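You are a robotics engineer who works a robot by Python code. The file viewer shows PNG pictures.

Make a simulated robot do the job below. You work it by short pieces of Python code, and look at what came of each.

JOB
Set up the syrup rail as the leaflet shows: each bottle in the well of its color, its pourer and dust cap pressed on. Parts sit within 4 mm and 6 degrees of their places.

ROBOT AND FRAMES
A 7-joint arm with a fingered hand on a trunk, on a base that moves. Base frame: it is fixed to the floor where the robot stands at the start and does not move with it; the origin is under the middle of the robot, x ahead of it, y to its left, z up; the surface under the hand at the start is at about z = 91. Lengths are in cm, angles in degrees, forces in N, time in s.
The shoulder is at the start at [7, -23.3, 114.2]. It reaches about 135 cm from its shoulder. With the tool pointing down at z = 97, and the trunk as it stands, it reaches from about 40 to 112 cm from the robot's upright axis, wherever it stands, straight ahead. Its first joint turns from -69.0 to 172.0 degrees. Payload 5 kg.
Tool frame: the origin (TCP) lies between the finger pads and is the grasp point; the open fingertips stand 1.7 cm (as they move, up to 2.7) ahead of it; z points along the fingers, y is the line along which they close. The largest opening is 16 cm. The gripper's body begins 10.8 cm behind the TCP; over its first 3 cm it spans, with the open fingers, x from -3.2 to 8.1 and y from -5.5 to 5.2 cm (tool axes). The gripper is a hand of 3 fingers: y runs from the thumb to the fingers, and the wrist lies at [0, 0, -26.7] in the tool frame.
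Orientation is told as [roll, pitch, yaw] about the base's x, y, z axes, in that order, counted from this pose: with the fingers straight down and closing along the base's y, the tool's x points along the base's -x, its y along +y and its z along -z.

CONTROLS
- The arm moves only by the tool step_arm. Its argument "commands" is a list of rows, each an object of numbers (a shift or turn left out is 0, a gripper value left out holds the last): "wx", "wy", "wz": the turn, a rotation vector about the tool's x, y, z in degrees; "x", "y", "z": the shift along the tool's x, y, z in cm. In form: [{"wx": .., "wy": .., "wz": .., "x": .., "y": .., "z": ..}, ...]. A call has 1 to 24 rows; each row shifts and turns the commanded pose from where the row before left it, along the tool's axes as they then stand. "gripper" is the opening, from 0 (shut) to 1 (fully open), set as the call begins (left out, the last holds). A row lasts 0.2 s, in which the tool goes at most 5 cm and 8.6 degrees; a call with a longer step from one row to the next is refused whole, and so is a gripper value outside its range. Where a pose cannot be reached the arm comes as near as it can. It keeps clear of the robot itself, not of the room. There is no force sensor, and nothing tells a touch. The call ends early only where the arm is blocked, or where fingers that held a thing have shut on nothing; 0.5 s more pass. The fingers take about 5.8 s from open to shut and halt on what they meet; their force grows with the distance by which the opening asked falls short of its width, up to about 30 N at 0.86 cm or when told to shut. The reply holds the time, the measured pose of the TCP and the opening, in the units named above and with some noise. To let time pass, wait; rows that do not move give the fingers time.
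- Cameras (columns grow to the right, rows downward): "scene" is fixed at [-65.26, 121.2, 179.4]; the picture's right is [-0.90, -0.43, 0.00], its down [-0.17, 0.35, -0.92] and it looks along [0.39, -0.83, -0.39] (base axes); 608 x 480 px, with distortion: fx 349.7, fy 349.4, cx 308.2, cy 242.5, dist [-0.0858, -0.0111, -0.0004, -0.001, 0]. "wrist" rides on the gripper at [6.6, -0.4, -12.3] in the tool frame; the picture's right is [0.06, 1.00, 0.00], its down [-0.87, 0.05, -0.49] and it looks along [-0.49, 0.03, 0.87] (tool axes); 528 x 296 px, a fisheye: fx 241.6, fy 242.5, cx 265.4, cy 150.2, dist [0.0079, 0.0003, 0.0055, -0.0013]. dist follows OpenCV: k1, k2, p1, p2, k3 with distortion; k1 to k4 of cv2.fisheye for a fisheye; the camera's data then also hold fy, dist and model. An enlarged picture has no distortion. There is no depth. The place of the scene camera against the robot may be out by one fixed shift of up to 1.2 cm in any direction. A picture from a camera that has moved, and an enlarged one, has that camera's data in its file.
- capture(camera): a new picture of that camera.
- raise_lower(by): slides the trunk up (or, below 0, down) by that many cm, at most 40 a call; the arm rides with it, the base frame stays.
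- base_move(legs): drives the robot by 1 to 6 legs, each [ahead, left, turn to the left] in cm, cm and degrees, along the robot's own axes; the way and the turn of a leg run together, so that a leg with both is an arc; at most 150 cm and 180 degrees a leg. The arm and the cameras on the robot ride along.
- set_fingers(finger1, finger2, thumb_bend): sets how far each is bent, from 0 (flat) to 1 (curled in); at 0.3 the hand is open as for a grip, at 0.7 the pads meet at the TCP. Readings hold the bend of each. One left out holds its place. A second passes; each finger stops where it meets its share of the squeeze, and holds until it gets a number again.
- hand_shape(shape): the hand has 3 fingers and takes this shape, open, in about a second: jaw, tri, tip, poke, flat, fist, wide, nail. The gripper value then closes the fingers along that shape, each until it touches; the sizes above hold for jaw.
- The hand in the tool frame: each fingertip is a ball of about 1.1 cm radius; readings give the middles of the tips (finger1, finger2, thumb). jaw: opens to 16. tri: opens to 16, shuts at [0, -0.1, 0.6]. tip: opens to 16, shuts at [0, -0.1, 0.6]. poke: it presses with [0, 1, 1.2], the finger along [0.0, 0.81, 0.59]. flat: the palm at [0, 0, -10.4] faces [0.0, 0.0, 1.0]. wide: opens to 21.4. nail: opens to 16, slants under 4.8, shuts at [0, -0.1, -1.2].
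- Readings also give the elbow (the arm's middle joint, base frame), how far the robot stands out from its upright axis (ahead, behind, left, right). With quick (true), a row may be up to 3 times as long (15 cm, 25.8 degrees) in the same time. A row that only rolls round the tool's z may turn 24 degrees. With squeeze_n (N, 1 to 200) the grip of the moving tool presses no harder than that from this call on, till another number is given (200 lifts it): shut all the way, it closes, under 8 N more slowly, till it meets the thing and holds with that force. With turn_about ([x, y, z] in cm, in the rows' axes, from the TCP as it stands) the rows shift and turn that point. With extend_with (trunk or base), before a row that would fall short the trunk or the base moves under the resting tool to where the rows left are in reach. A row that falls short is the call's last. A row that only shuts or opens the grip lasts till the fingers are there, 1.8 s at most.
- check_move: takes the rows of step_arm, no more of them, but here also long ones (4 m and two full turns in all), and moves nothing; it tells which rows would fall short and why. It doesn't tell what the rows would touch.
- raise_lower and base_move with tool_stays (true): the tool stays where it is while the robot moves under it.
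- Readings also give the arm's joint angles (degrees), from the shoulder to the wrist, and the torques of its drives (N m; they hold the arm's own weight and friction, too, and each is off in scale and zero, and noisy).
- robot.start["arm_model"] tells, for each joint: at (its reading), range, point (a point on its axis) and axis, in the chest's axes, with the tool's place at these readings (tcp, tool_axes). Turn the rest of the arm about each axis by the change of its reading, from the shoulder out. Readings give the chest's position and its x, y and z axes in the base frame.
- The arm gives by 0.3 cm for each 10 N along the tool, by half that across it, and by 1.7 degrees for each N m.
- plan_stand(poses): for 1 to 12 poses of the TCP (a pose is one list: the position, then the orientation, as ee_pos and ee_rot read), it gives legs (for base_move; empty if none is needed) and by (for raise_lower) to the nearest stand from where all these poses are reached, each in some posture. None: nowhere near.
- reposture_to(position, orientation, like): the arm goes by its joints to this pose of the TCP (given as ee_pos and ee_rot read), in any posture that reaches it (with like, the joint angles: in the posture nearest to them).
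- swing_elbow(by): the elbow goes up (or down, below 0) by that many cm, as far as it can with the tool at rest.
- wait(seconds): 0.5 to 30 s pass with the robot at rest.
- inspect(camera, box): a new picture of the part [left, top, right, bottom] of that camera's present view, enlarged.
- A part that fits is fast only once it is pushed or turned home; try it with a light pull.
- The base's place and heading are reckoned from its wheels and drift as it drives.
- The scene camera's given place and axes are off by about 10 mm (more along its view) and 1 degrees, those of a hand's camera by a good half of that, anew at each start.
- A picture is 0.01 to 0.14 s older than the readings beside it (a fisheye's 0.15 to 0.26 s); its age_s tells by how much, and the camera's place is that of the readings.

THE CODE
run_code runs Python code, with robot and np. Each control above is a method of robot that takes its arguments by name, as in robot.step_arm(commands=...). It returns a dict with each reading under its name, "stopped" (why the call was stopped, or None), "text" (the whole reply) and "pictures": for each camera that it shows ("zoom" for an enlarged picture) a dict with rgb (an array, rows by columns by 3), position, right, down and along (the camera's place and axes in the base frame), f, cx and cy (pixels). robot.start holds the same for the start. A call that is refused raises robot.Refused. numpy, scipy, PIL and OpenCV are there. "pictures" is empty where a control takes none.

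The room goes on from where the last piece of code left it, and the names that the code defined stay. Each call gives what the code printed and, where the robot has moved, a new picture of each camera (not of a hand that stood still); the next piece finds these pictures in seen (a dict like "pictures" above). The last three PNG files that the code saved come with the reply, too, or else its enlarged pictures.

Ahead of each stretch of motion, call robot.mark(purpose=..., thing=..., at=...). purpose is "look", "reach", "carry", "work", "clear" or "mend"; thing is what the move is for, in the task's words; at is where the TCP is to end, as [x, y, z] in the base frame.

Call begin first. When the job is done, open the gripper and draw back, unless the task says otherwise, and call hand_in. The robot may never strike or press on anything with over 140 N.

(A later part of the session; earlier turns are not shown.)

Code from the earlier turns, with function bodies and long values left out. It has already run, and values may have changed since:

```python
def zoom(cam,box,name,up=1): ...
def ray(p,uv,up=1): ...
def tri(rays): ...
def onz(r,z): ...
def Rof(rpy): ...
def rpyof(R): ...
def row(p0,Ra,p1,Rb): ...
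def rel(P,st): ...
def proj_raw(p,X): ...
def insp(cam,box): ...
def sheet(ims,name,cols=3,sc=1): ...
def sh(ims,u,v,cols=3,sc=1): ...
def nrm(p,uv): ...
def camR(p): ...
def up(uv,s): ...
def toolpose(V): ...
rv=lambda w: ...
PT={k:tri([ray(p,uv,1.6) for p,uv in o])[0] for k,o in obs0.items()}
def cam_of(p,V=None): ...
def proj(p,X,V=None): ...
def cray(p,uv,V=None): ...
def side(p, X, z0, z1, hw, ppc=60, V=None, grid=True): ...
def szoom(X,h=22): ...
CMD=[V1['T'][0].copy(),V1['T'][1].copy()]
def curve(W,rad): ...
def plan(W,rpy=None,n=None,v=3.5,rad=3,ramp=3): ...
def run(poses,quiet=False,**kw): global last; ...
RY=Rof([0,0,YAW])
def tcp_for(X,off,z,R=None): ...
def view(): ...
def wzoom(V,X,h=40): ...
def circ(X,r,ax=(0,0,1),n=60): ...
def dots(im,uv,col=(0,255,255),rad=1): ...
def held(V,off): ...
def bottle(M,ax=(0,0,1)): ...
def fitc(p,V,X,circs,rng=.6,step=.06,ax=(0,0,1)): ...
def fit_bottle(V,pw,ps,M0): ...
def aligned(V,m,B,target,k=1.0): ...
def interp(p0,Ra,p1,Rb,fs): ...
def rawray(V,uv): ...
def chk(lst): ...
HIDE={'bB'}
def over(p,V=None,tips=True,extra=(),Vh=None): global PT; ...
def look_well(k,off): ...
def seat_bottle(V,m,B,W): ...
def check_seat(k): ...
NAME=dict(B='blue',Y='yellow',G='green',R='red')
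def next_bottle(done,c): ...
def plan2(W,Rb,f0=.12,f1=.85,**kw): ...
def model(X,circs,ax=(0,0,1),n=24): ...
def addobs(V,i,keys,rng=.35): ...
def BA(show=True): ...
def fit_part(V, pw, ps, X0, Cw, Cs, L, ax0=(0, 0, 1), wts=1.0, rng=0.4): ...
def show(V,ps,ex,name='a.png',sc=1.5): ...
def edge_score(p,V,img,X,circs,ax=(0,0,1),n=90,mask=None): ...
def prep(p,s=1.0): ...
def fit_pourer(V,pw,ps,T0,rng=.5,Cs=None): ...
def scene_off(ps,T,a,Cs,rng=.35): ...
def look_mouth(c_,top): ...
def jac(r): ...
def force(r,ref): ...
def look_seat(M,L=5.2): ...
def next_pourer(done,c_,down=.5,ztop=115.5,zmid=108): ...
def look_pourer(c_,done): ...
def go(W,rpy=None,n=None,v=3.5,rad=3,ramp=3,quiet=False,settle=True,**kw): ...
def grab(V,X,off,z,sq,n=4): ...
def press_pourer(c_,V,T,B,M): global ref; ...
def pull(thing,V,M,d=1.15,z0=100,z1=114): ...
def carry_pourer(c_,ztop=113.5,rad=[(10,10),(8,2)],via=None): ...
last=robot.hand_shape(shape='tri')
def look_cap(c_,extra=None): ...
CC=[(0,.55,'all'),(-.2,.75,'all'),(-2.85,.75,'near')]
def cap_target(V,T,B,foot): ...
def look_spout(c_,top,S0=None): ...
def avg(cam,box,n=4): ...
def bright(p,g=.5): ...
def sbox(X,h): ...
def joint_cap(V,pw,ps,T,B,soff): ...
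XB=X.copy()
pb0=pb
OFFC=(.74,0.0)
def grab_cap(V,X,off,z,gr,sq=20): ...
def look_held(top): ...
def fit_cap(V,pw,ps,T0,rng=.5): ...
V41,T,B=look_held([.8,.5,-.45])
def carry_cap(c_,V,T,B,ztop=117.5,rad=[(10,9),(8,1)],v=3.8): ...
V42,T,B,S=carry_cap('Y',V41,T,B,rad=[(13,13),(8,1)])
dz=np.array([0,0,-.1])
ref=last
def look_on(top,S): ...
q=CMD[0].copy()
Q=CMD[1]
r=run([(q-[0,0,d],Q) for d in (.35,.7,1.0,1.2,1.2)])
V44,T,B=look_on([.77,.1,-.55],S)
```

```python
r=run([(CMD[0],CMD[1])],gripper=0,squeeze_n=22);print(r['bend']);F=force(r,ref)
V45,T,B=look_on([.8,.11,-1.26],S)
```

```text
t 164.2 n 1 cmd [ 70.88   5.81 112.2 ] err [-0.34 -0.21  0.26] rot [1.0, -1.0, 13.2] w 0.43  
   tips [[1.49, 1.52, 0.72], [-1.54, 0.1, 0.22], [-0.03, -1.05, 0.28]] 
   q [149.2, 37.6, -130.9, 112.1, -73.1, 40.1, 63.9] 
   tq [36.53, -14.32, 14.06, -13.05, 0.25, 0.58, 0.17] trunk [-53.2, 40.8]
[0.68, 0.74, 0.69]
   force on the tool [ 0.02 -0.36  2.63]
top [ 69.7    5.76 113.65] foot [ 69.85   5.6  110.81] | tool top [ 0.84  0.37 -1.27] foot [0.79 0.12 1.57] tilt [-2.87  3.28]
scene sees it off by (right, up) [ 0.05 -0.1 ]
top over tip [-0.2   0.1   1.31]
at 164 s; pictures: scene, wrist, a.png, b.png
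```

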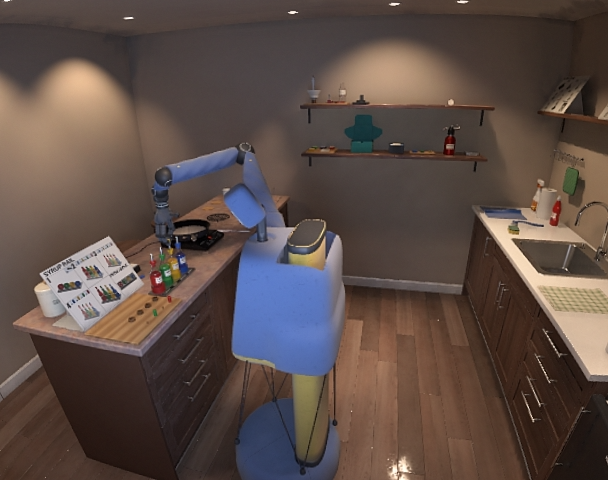

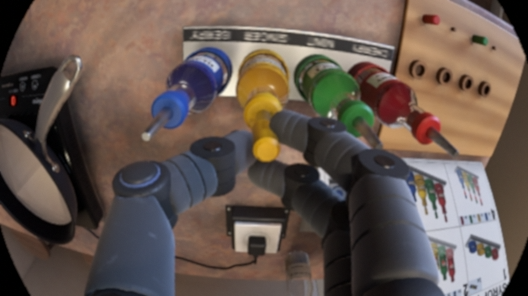

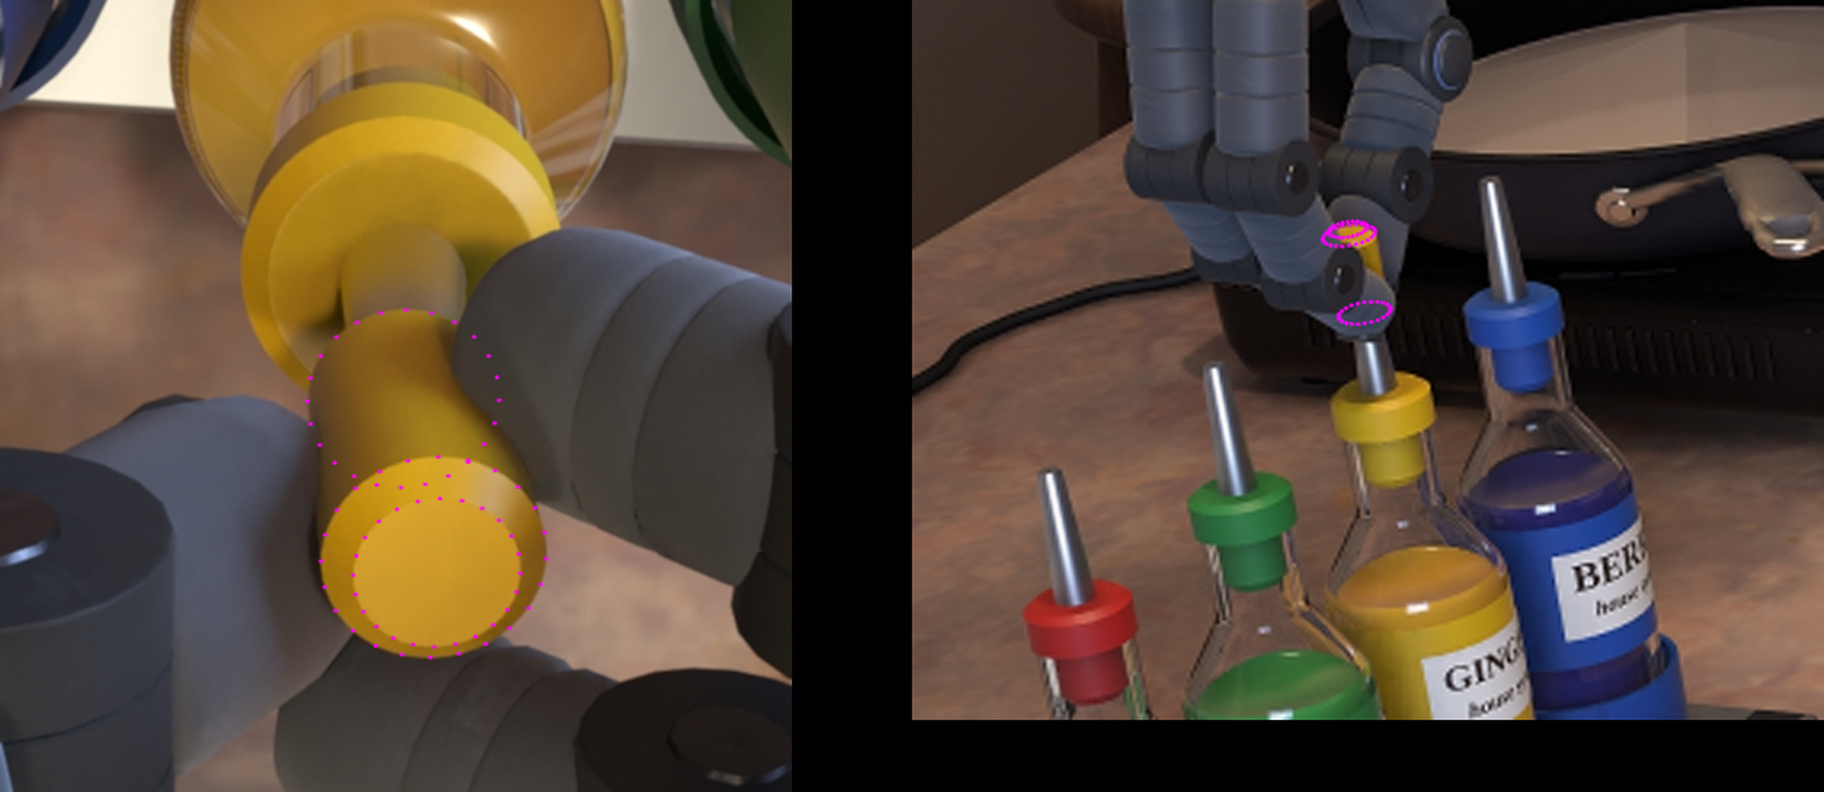

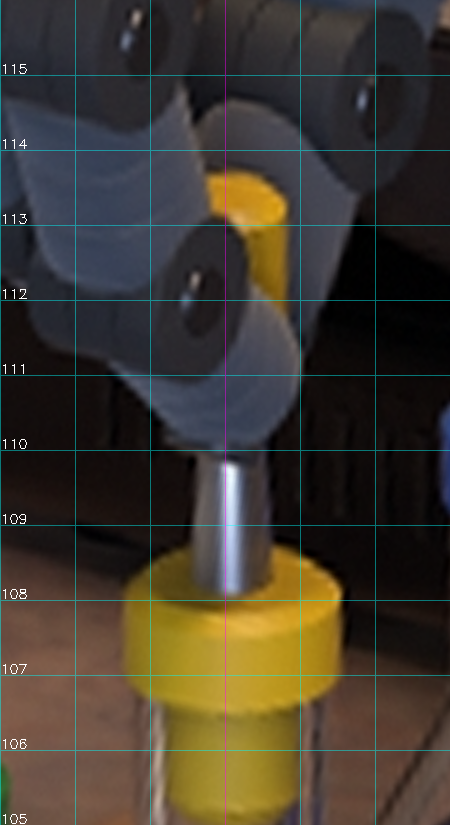

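```python
q,Q=aligned(V45,T,B,B+[-.02,.02,0])
r=run(interp(CMD[0],CMD[1],q-[0,0,.1],Q,(.5,1))+[(q-[0,0,d],Q) for d in (.35,.6,.75,.75)]);F=force(r,ref)
V46,T,B=look_on([.84,.37,-1.3],S)
sheet([side(V['s'][0],S,105,116,3,75) for V in (V45,V46)],'b.png')
```

```text
t 165.9 n 6 cmd [ 70.94   5.74 111.41] err [-0.3  -0.1   0.77] rot [5.1, 1.1, 13.1] w 0.54  
   tips [[1.44, 1.55, 0.66], [-1.54, 0.1, 0.22], [-0.03, -1.05, 0.28]] 
   q [147.9, 39.6, -130.6, 110.6, -72.3, 42.5, 62.6] 
   tq [30.16, -16.28, 10.87, -11.96, 0.13, 0.28, -0.13] trunk [-53.2, 40.8]
   force on the tool [-0.94 -0.92 11.  ]
top [ 69.85   5.72 113.55] foot [ 69.84   5.69 110.7 ] | tool top [ 0.85  0.47 -1.46] foot [0.81 0.19 1.38] tilt [0.23 0.64]
scene sees it off by (right, up) [ 0.1  -0.15]
top over tip [-0.06  0.06  1.21]
at 166 s; pictures: scene, wrist, a.png, b.png
```

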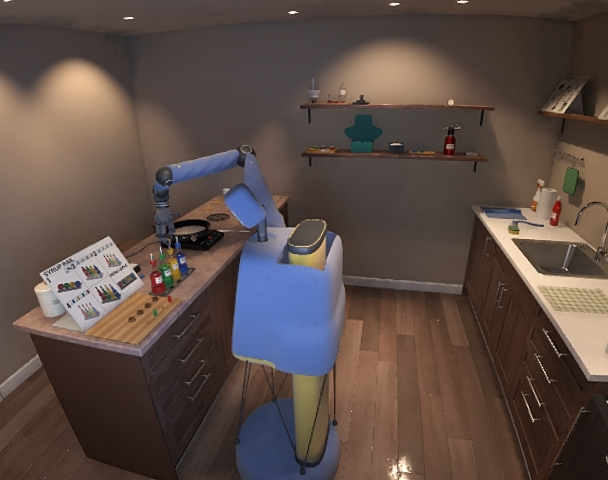

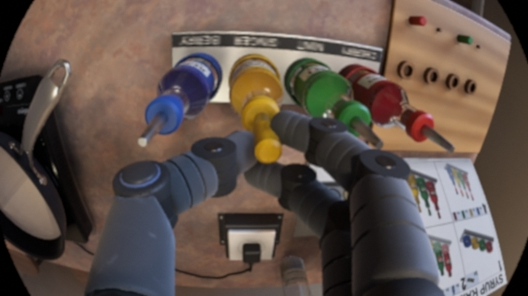

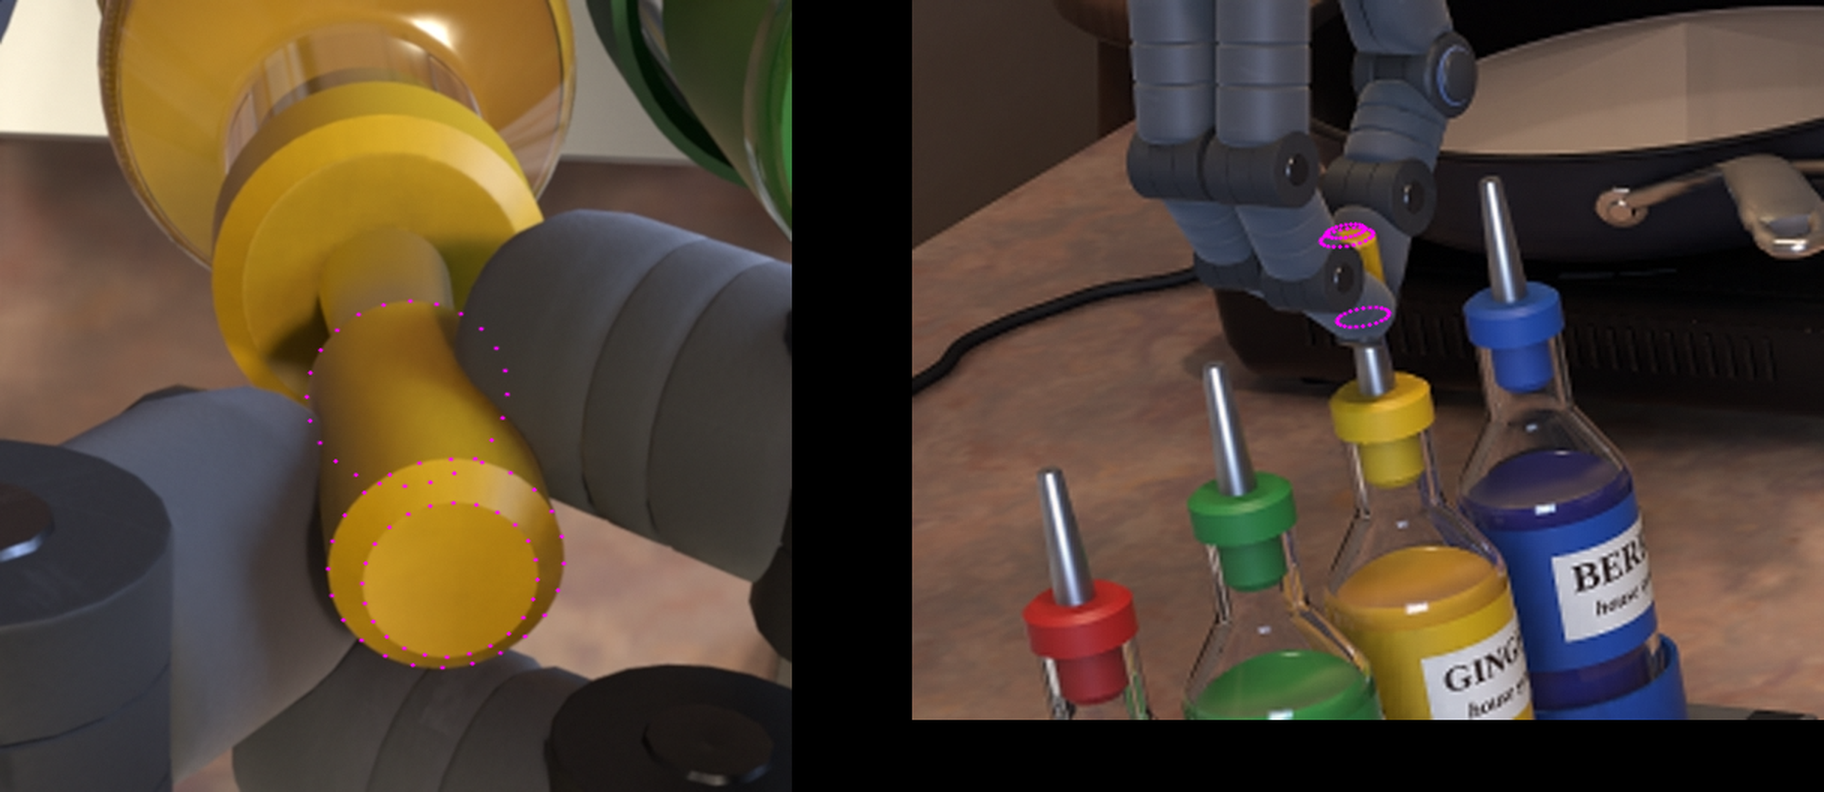

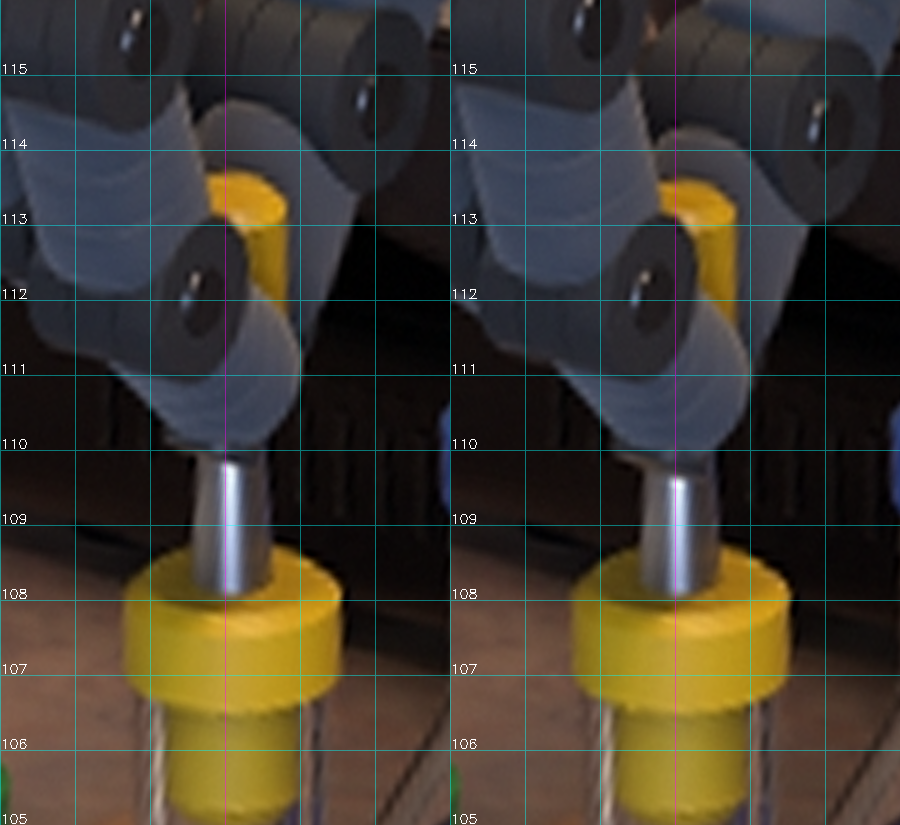

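```python
def pull_cap(thing,V,S,d=1.1):
    robot.mark(purpose='work',thing=thing,at=(CMD[0]+[0,0,d]).tolist())
    r=run(interp(CMD[0],CMD[1],CMD[0]+[-.03,0,d],CMD[1],(.4,.8,1)));force(r,ref)
    s=szoom(S-[0,0,3],14)
    sheet([side(p,S,101,115.5,3,60) for p in (V['s'][0],s)],'b.png');return s
s=pull_cap('yellow dust cap',V46,S)
```

```text
t 166.8 n 3 cmd [ 70.91   5.74 112.51] err [-0.31 -0.15  0.09] rot [4.9, 1.0, 13.2] w 0.51  
   tips [[1.44, 1.55, 0.66], [-1.54, 0.1, 0.22], [-0.03, -1.05, 0.28]] 
   q [148.3, 39.5, -130.3, 110.7, -72.8, 42.7, 62.5] 
   tq [40.6, -17.32, 14.91, -15.62, 0.19, 0.94, 0.1] trunk [-53.2, 40.8]
   force on the tool [ 0.87 -0.09 -3.35]
at 167 s; pictures: scene, wrist, b.png
```

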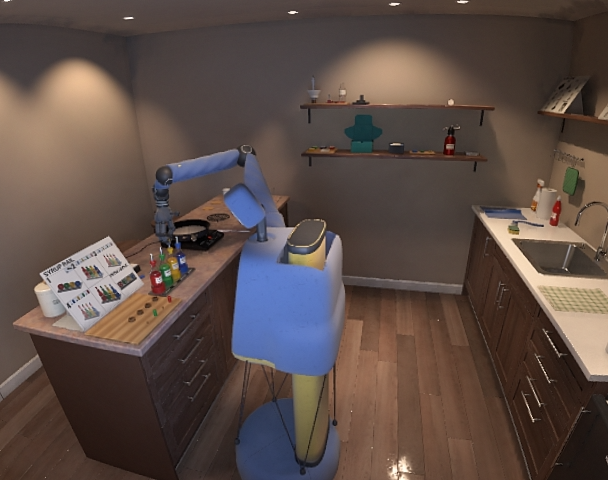

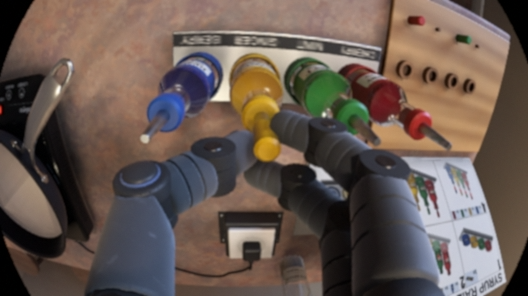

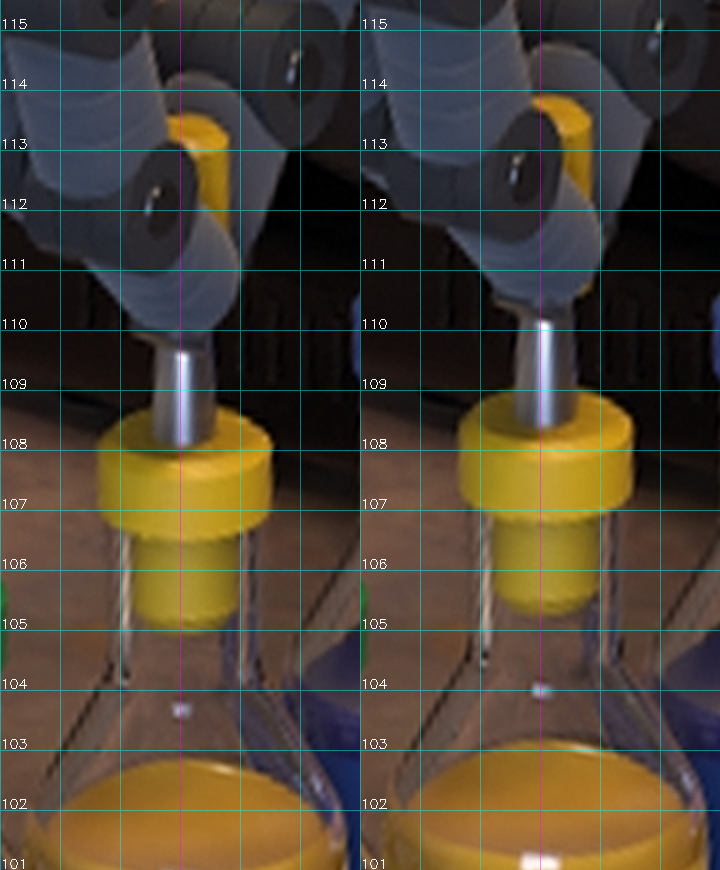

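```python
def leave_cap(done,down=.58):
    run(interp(CMD[0],CMD[1],CMD[0]-[0,0,down],CMD[1],(.6,1)),quiet=True)
    robot.mark(purpose='clear',thing=NAME[done]+' dust cap',at=[*CMD[0][:2],117])
    run([(CMD[0],CMD[1])],gripper=0.18,quiet=True)
def next_cap(done,c_,zmid=116,rad=[(1.8,5),(11,11)]):
    leave_cap(done)
    g=tcp_for(PT['c'+c_],OFFC,94.7,RY)+[.12,.05,0]
    robot.mark(purpose='reach',thing=NAME[c_]+' dust cap',at=g.tolist())
    go([[*CMD[0][:2],117.5],[*g[:2],zmid],[*g[:2],97.8]],RY,v=4.0,rad=rad)
    return look_cap(c_,PT['s'+done]-[0,0,3])
OFFC=(.78,.12)
V47,X,X2=next_cap('Y','G')
```

```text
t 167.6 n 2 cmd [ 70.91   5.74 111.93] err [-0.22 -0.07  0.25] rot [4.9, 1.0, 13.2] w 0.52  
t 169.0 n 1 cmd [ 70.91   5.74 111.93] err [-0.38 -0.04  0.16] rot [4.9, 1.0, 13.2] w 2.94  
t 172.8 n 18 cmd [51.57 37.34 97.8 ] err [ 0.02 -0.07 -0.14] rot [-0.1, -0.1, 12.8] w 3.01  
   tips [[1.53, 2.49, 0.59], [-1.52, 2.46, 0.64], [0.01, -2.71, 0.53]] 
   q [131.9, 11.3, -110.8, 120.7, -58.9, 29.0, 110.1] 
   tq [42.87, 6.82, 14.77, -11.28, 0.11, 0.57, 0.15] trunk [-53.2, 40.8]
vs model [ 0.05 -0.2   0.  ] free z [ 0.14 -0.18 -0.24] tool [ 0.94 -0.04  2.58] [ 0.84 -0.04  2.82]
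at 173 s; pictures: scene, wrist, a.png
```

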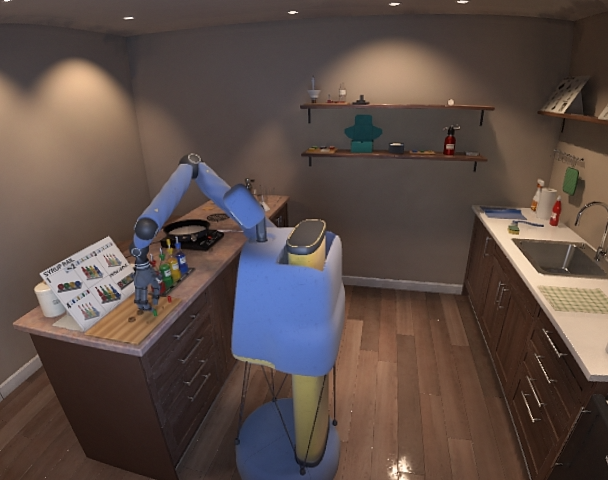

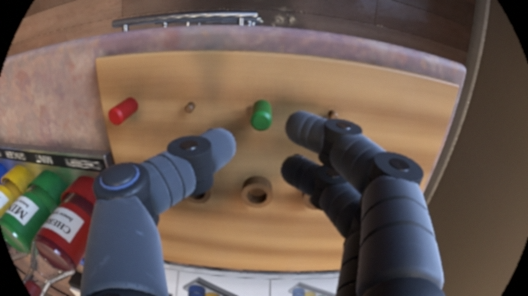

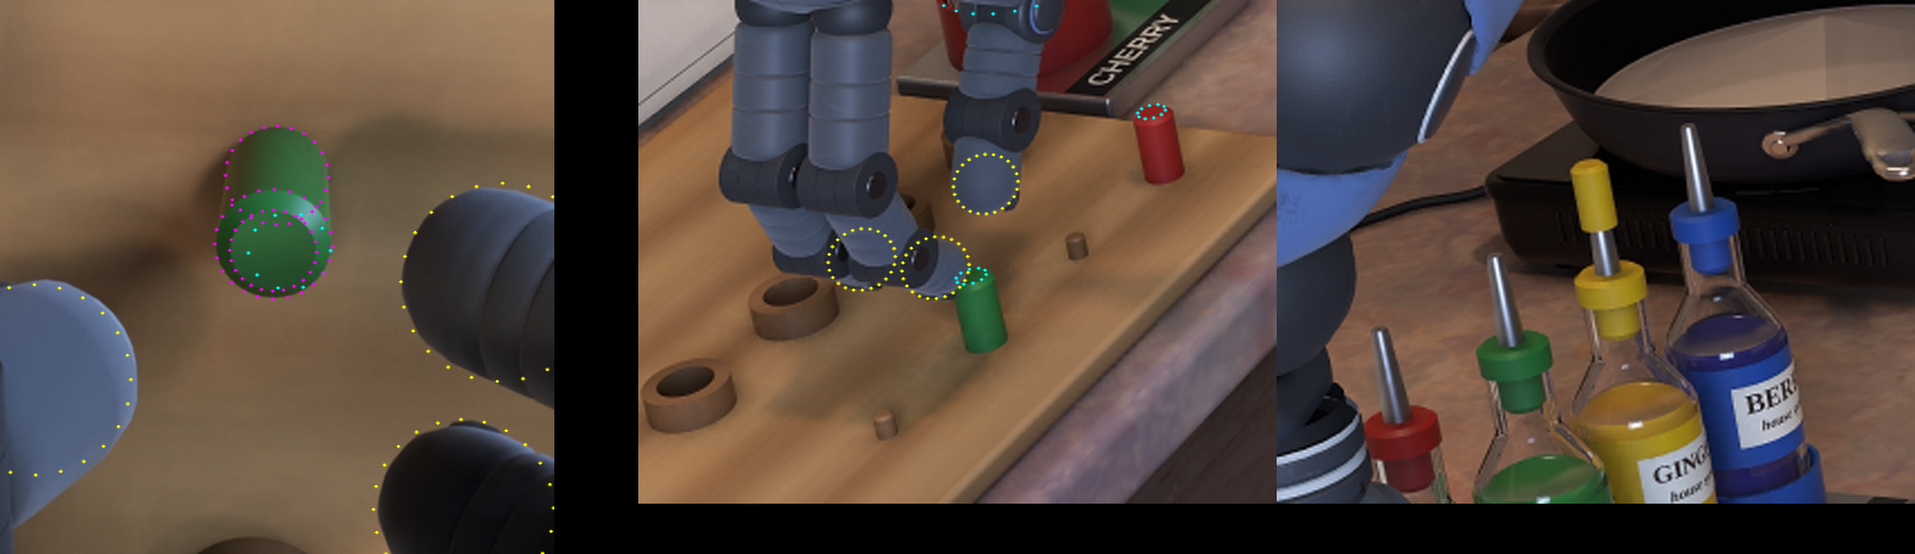

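```python
grab_cap(V47,.3*X+.7*X2,(.76,.05),94.4,0,18)
V48,T,B=look_held([.8,.4,-.7])
```

```text
t 174.0 n 4 cmd [51.49 37.22 94.51] err [-0.13 -0.04  0.09] rot [-0.1, -0.2, 12.8] w 3.01  
t 176.1 n 1 cmd [51.49 37.22 94.51] err [-0.11 -0.04  0.1 ] rot [-0.1, -0.2, 12.8] w 0.6  
   tips [[1.49, 1.4, 0.77], [-1.5, 0.44, 0.44], [0.0, -1.34, 0.43]] 
   q [129.8, 10.7, -112.0, 121.8, -57.9, 25.8, 110.9] 
   tq [44.14, 3.85, 14.41, -11.52, -0.12, 0.62, -0.09] trunk [-53.2, 40.8]
[0.68, 0.72, 0.68]
top [50.71 37.26 95.24] foot [50.81 37.13 92.4 ] | tool top [ 0.7   0.22 -0.69] foot [0.64 0.08 2.16] tilt [-1.89  2.54]
scene sees it off by (right, up) [ 0.   -0.07]
at 176 s; pictures: scene, wrist, a.png
```

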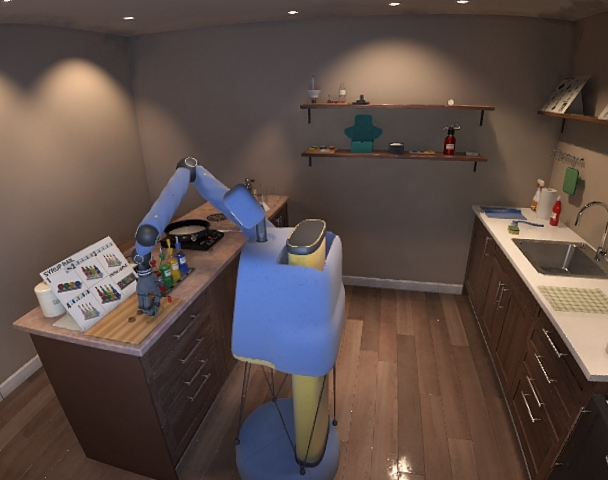

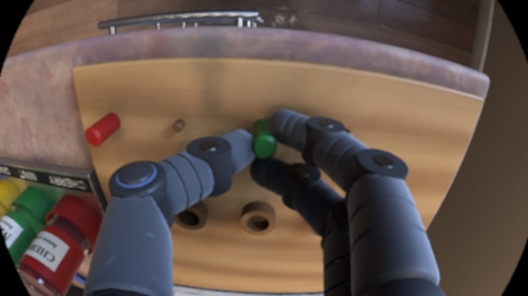

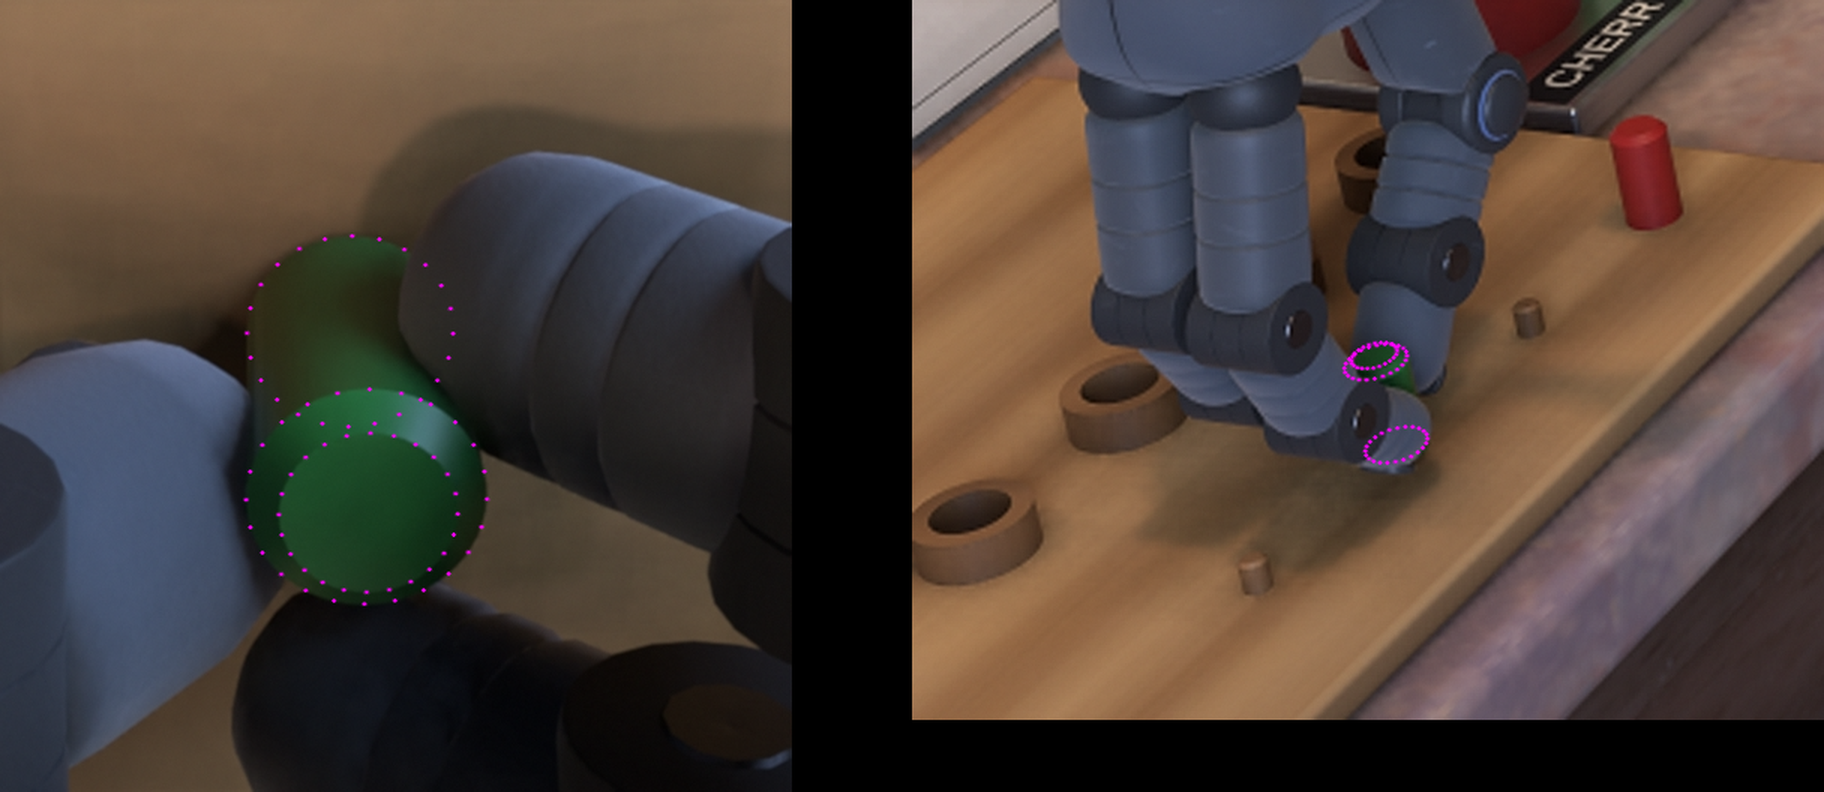

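```python
V49,T,B,S=carry_cap('G',V48,T,B,rad=[(13,11),(6,1)])
```

```text
t 180.3 n 17 cmd [ 69.04  13.04 116.23] err [-0.24 -0.03  0.15] rot [3.0, 1.1, 12.8] w 0.28  
   tips [[1.49, 1.4, 0.77], [-1.46, 0.01, 0.2], [-0.04, -1.22, 0.45]] 
   q [148.6, 32.1, -126.5, 108.5, -72.3, 46.5, 68.5] 
   tq [39.79, -10.98, 13.19, -14.56, -0.07, 0.81, 0.09] trunk [-53.2, 40.8]
top [ 68.13  13.09 116.93] foot [ 68.19  13.08 114.08] | tool top [ 0.7   0.3  -0.65] foot [0.59 0.12 2.19] tilt [-1.29  0.23]
scene sees it off by (right, up) [ 0.05 -0.1 ]
spout [ 68.07  13.   112.34] [-0.06 -0.08  0.  ] scene off [0.13 0.03] to go [-0.12 -0.09 -1.74]
at 180 s; pictures: scene, wrist, a.png, b.png
```

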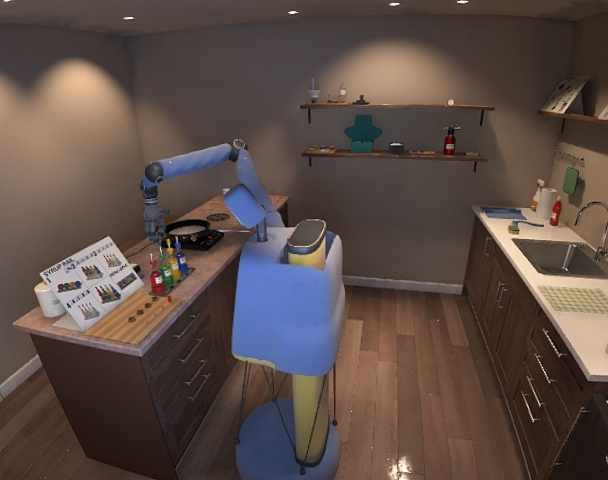

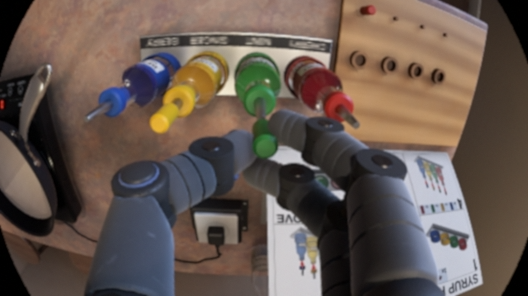

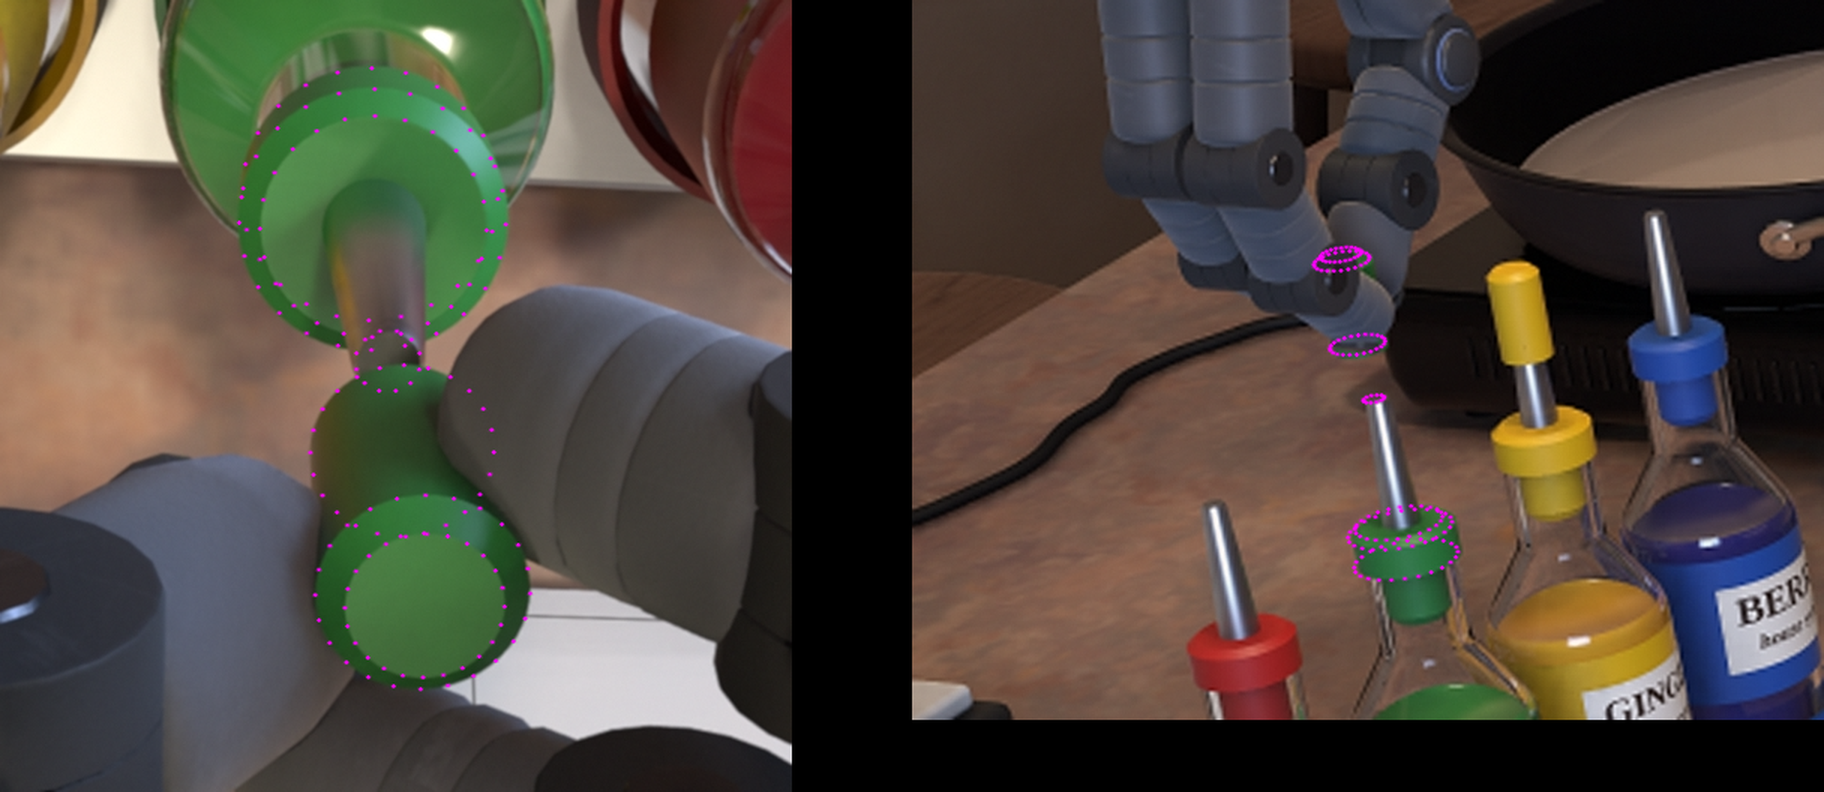

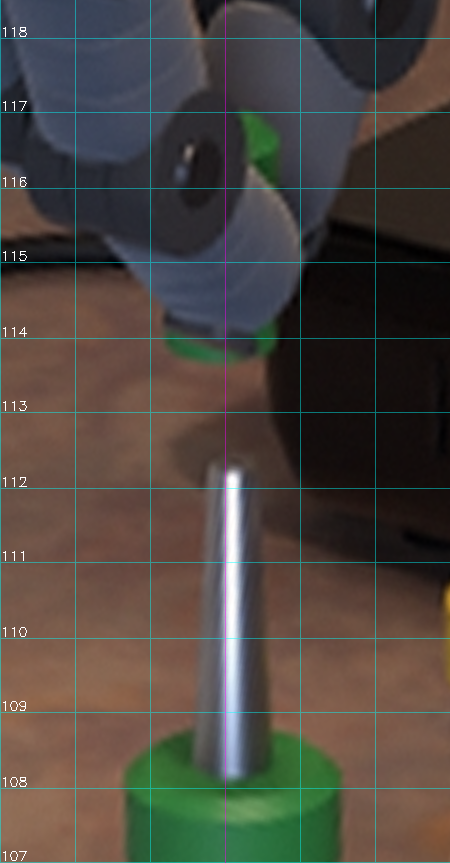

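```python
def press_cap(c_,V,T,B,S):
    global ref
    t,R=toolpose(V);top=R.T@(T-t);dz=np.array([0,0,-.1])
    q,Q=aligned(V,T+dz,B+dz,S+[0,0,.3]);ref=last
    r=run(interp(CMD[0],CMD[1],q,Q,(.35,.75,1))+[(q-[0,0,d],Q) for d in (.25,.6,.95,1.15)]);F=force(r,ref)
    V2,T2,B2=look_on(top,S)
    assert F[2]<7 and T2[2]-S[2]<2.4 and np.linalg.norm((T2-B2)[:2])<.3
    robot.mark(purpose='work',thing=NAME[c_]+' dust cap',at=(q-[0,0,2.1]).tolist())
    r=run([(q-[0,0,d],Q) for d in (1.55,1.95,2.3,2.6,2.8,2.8)]);force(r,ref)
    return look_on(top-[0,0,.1],S)
V50,T,B=press_cap('G',V49,T,B,S)
```

```text
t 182.1 n 7 cmd [ 68.97  12.94 113.72] err [-0.2   0.04  0.14] rot [3.4, 2.0, 12.9] w 0.35  
   tips [[1.49, 1.4, 0.77], [-1.46, 0.01, 0.2], [-0.04, -1.22, 0.45]] 
   q [146.6, 33.0, -126.2, 109.8, -71.4, 45.2, 69.7] 
   tq [38.54, -10.19, 13.97, -14.15, 0.16, 0.69, 0.09] trunk [-53.2, 40.8]
   force on the tool [-0.34 -0.95  0.77]
top [ 68.1   13.   114.46] foot [ 68.02  12.96 111.61] | tool top [ 0.67  0.25 -0.66] foot [0.65 0.05 2.18] tilt [1.57 0.78]
scene sees it off by (right, up) [ 0.03 -0.1 ]
top over tip [0.03 0.   2.12]
t 183.8 n 6 cmd [ 68.97  12.94 112.07] err [-0.17  0.11  0.72] rot [3.4, 2.0, 12.7] w 0.43  
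   tips [[1.48, 1.26, 0.63], [-1.46, 0.01, 0.2], [-0.04, -1.22, 0.45]] 
   q [146.0, 33.1, -126.7, 110.3, -70.2, 44.4, 70.4] 
   tq [34.33, -10.39, 10.32, -10.72, 0.04, 0.53, 0.09] trunk [-53.2, 40.8]
   force on the tool [-0.29 -0.66 10.16]
top [ 68.14  13.03 113.56] foot [ 68.12  13.   110.71] | tool top [ 0.71  0.22 -0.86] foot [0.64 0.03 1.98] tilt [0.43 0.5 ]
scene sees it off by (right, up) [ 0.05 -0.15]
top over tip [0.07 0.03 1.22]
at 184 s; pictures: scene, wrist, a.png, b.png
```

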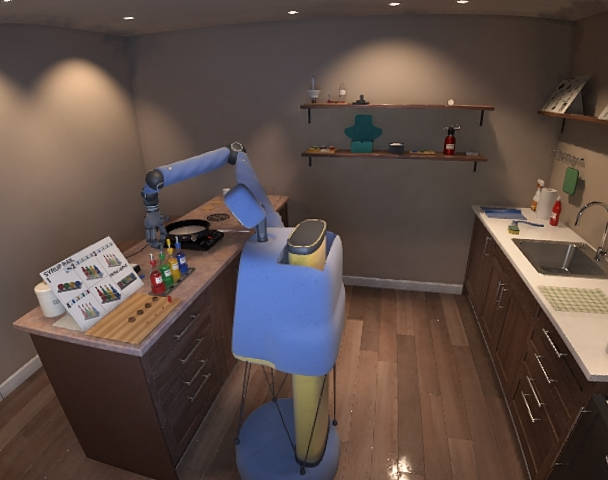

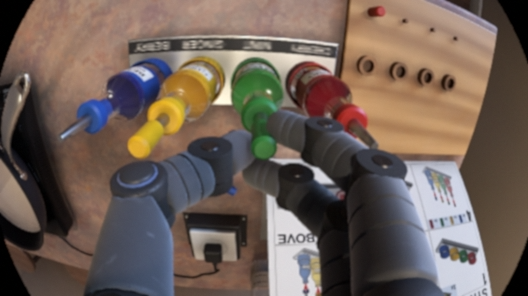

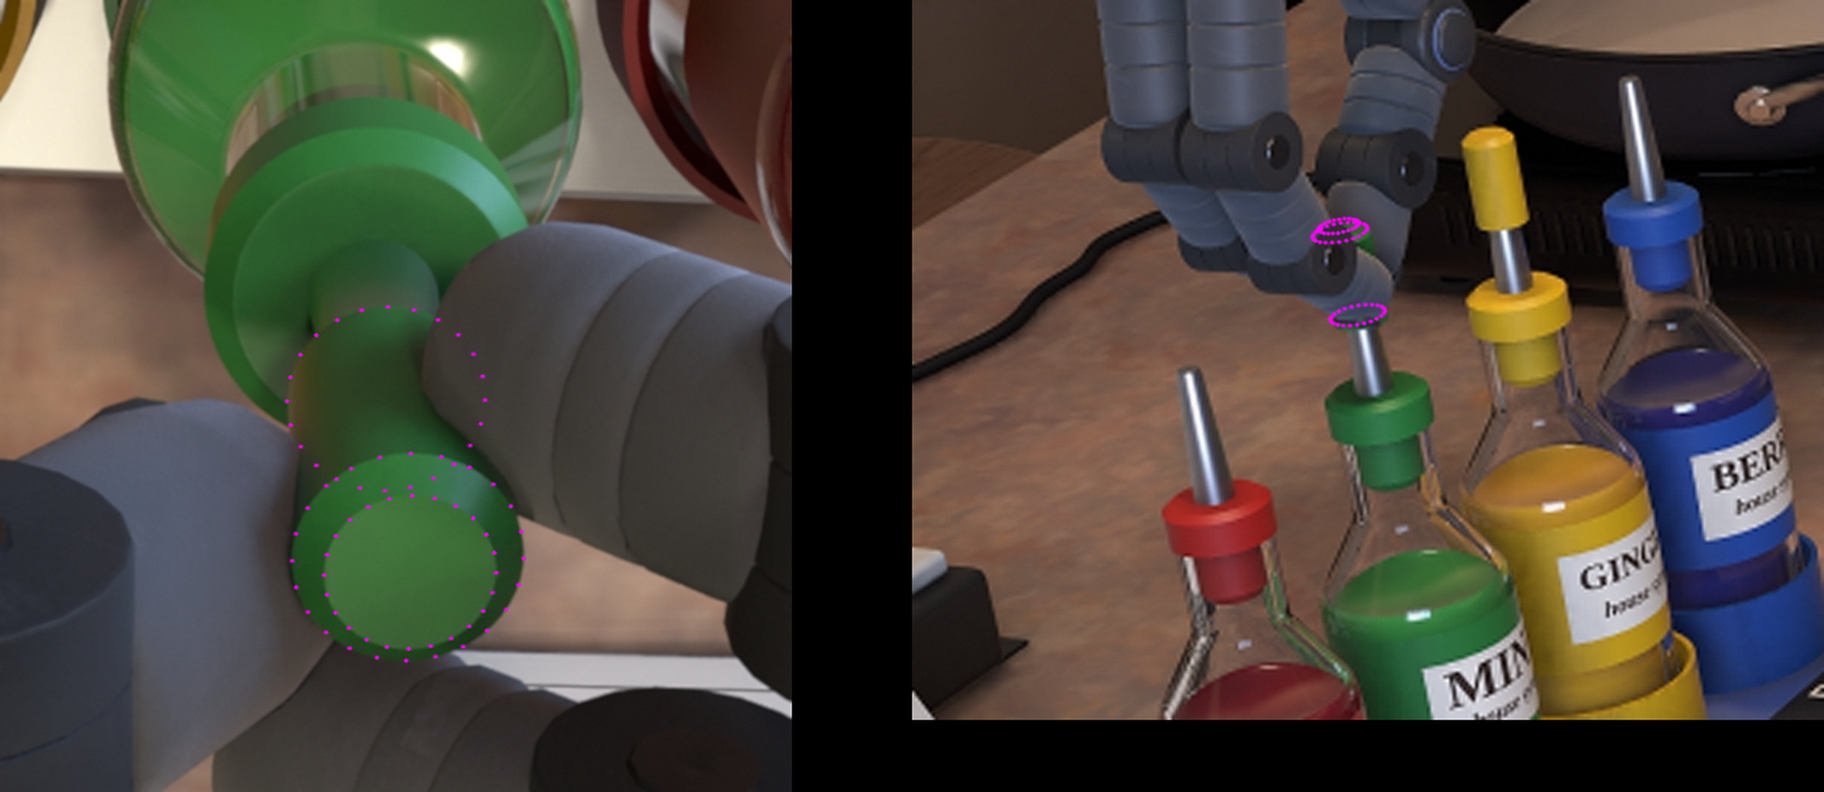

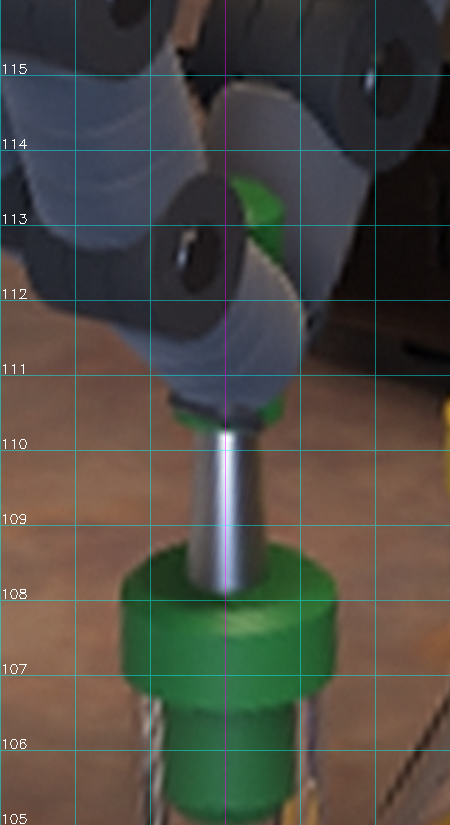

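```python
s=pull_cap('green dust cap',V50,S)
pb=avg('scene',sbox(XB,10),2);sheet([pb0,pb],'a.png')
```

```text
t 184.8 n 3 cmd [ 68.94  12.94 113.17] err [-0.18 -0.03  0.14] rot [3.4, 2.0, 12.9] w 0.45  
   tips [[1.48, 1.26, 0.63], [-1.46, 0.01, 0.2], [0.04, -1.31, 0.44]] 
   q [146.5, 33.1, -126.4, 110.3, -70.7, 44.7, 70.3] 
   tq [41.54, -10.29, 15.69, -15.58, 0.11, 0.93, 0.04] trunk [-53.2, 40.8]
   force on the tool [ 0.32 -0.69 -4.39]
at 185 s; pictures: scene, wrist, b.png, a.png
```

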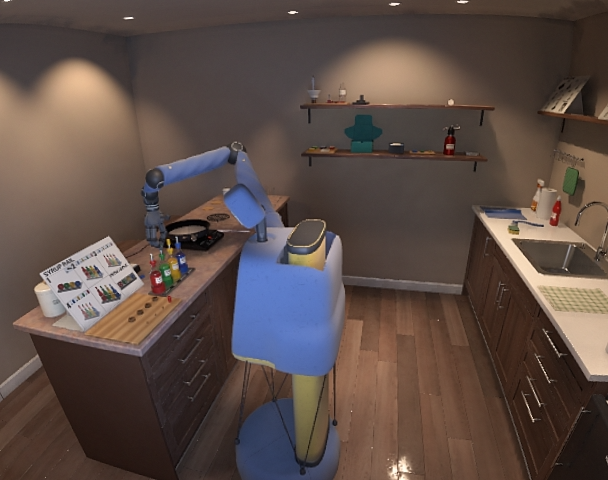

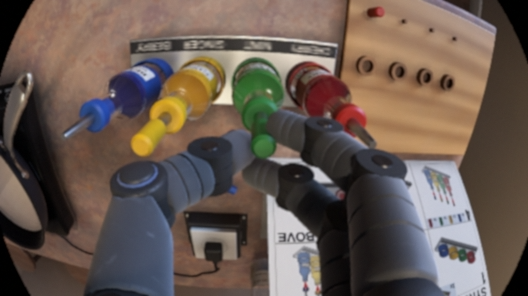

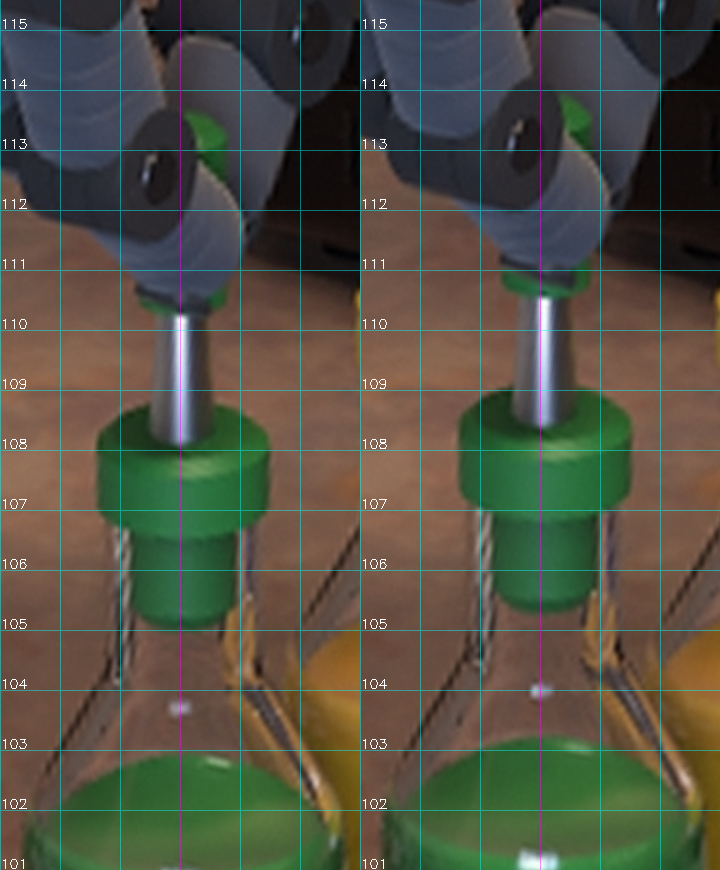

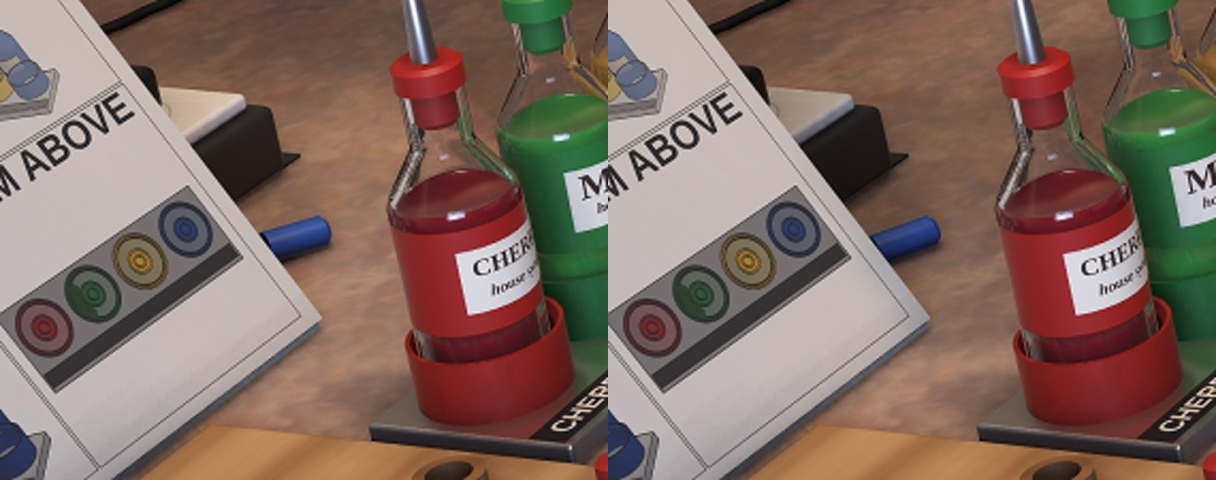

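```python
V51,X,X2=next_cap('G','R',zmid=117,rad=[(1.6,4),(7,11)])
```

```text
t 185.4 n 2 cmd [ 68.94  12.94 112.59] err [-0.3   0.12  0.22] rot [3.4, 2.0, 12.8] w 0.45  
t 186.7 n 1 cmd [ 68.94  12.94 112.59] err [-0.26  0.09  0.17] rot [3.4, 2.0, 12.8] w 2.98  
t 190.5 n 14 cmd [54.14 26.04 97.8 ] err [-0.18 -0.15  0.  ] rot [0.1, -0.1, 12.6] w 3.0  
   tips [[1.52, 2.49, 0.6], [-1.55, 2.53, 0.62], [-0.02, -2.63, 0.53]] 
   q [134.6, 22.8, -115.5, 128.3, -59.6, 27.8, 103.9] 
   tq [40.76, 0.1, 13.45, -11.94, 0.07, 0.73, 0.02] trunk [-53.2, 40.8]
vs model [ 0.07 -0.17  0.  ] free z [ 0.07 -0.17  0.01] tool [0.73 0.02 2.66] [0.73 0.02 2.65]
at 191 s; pictures: scene, wrist, a.png
```

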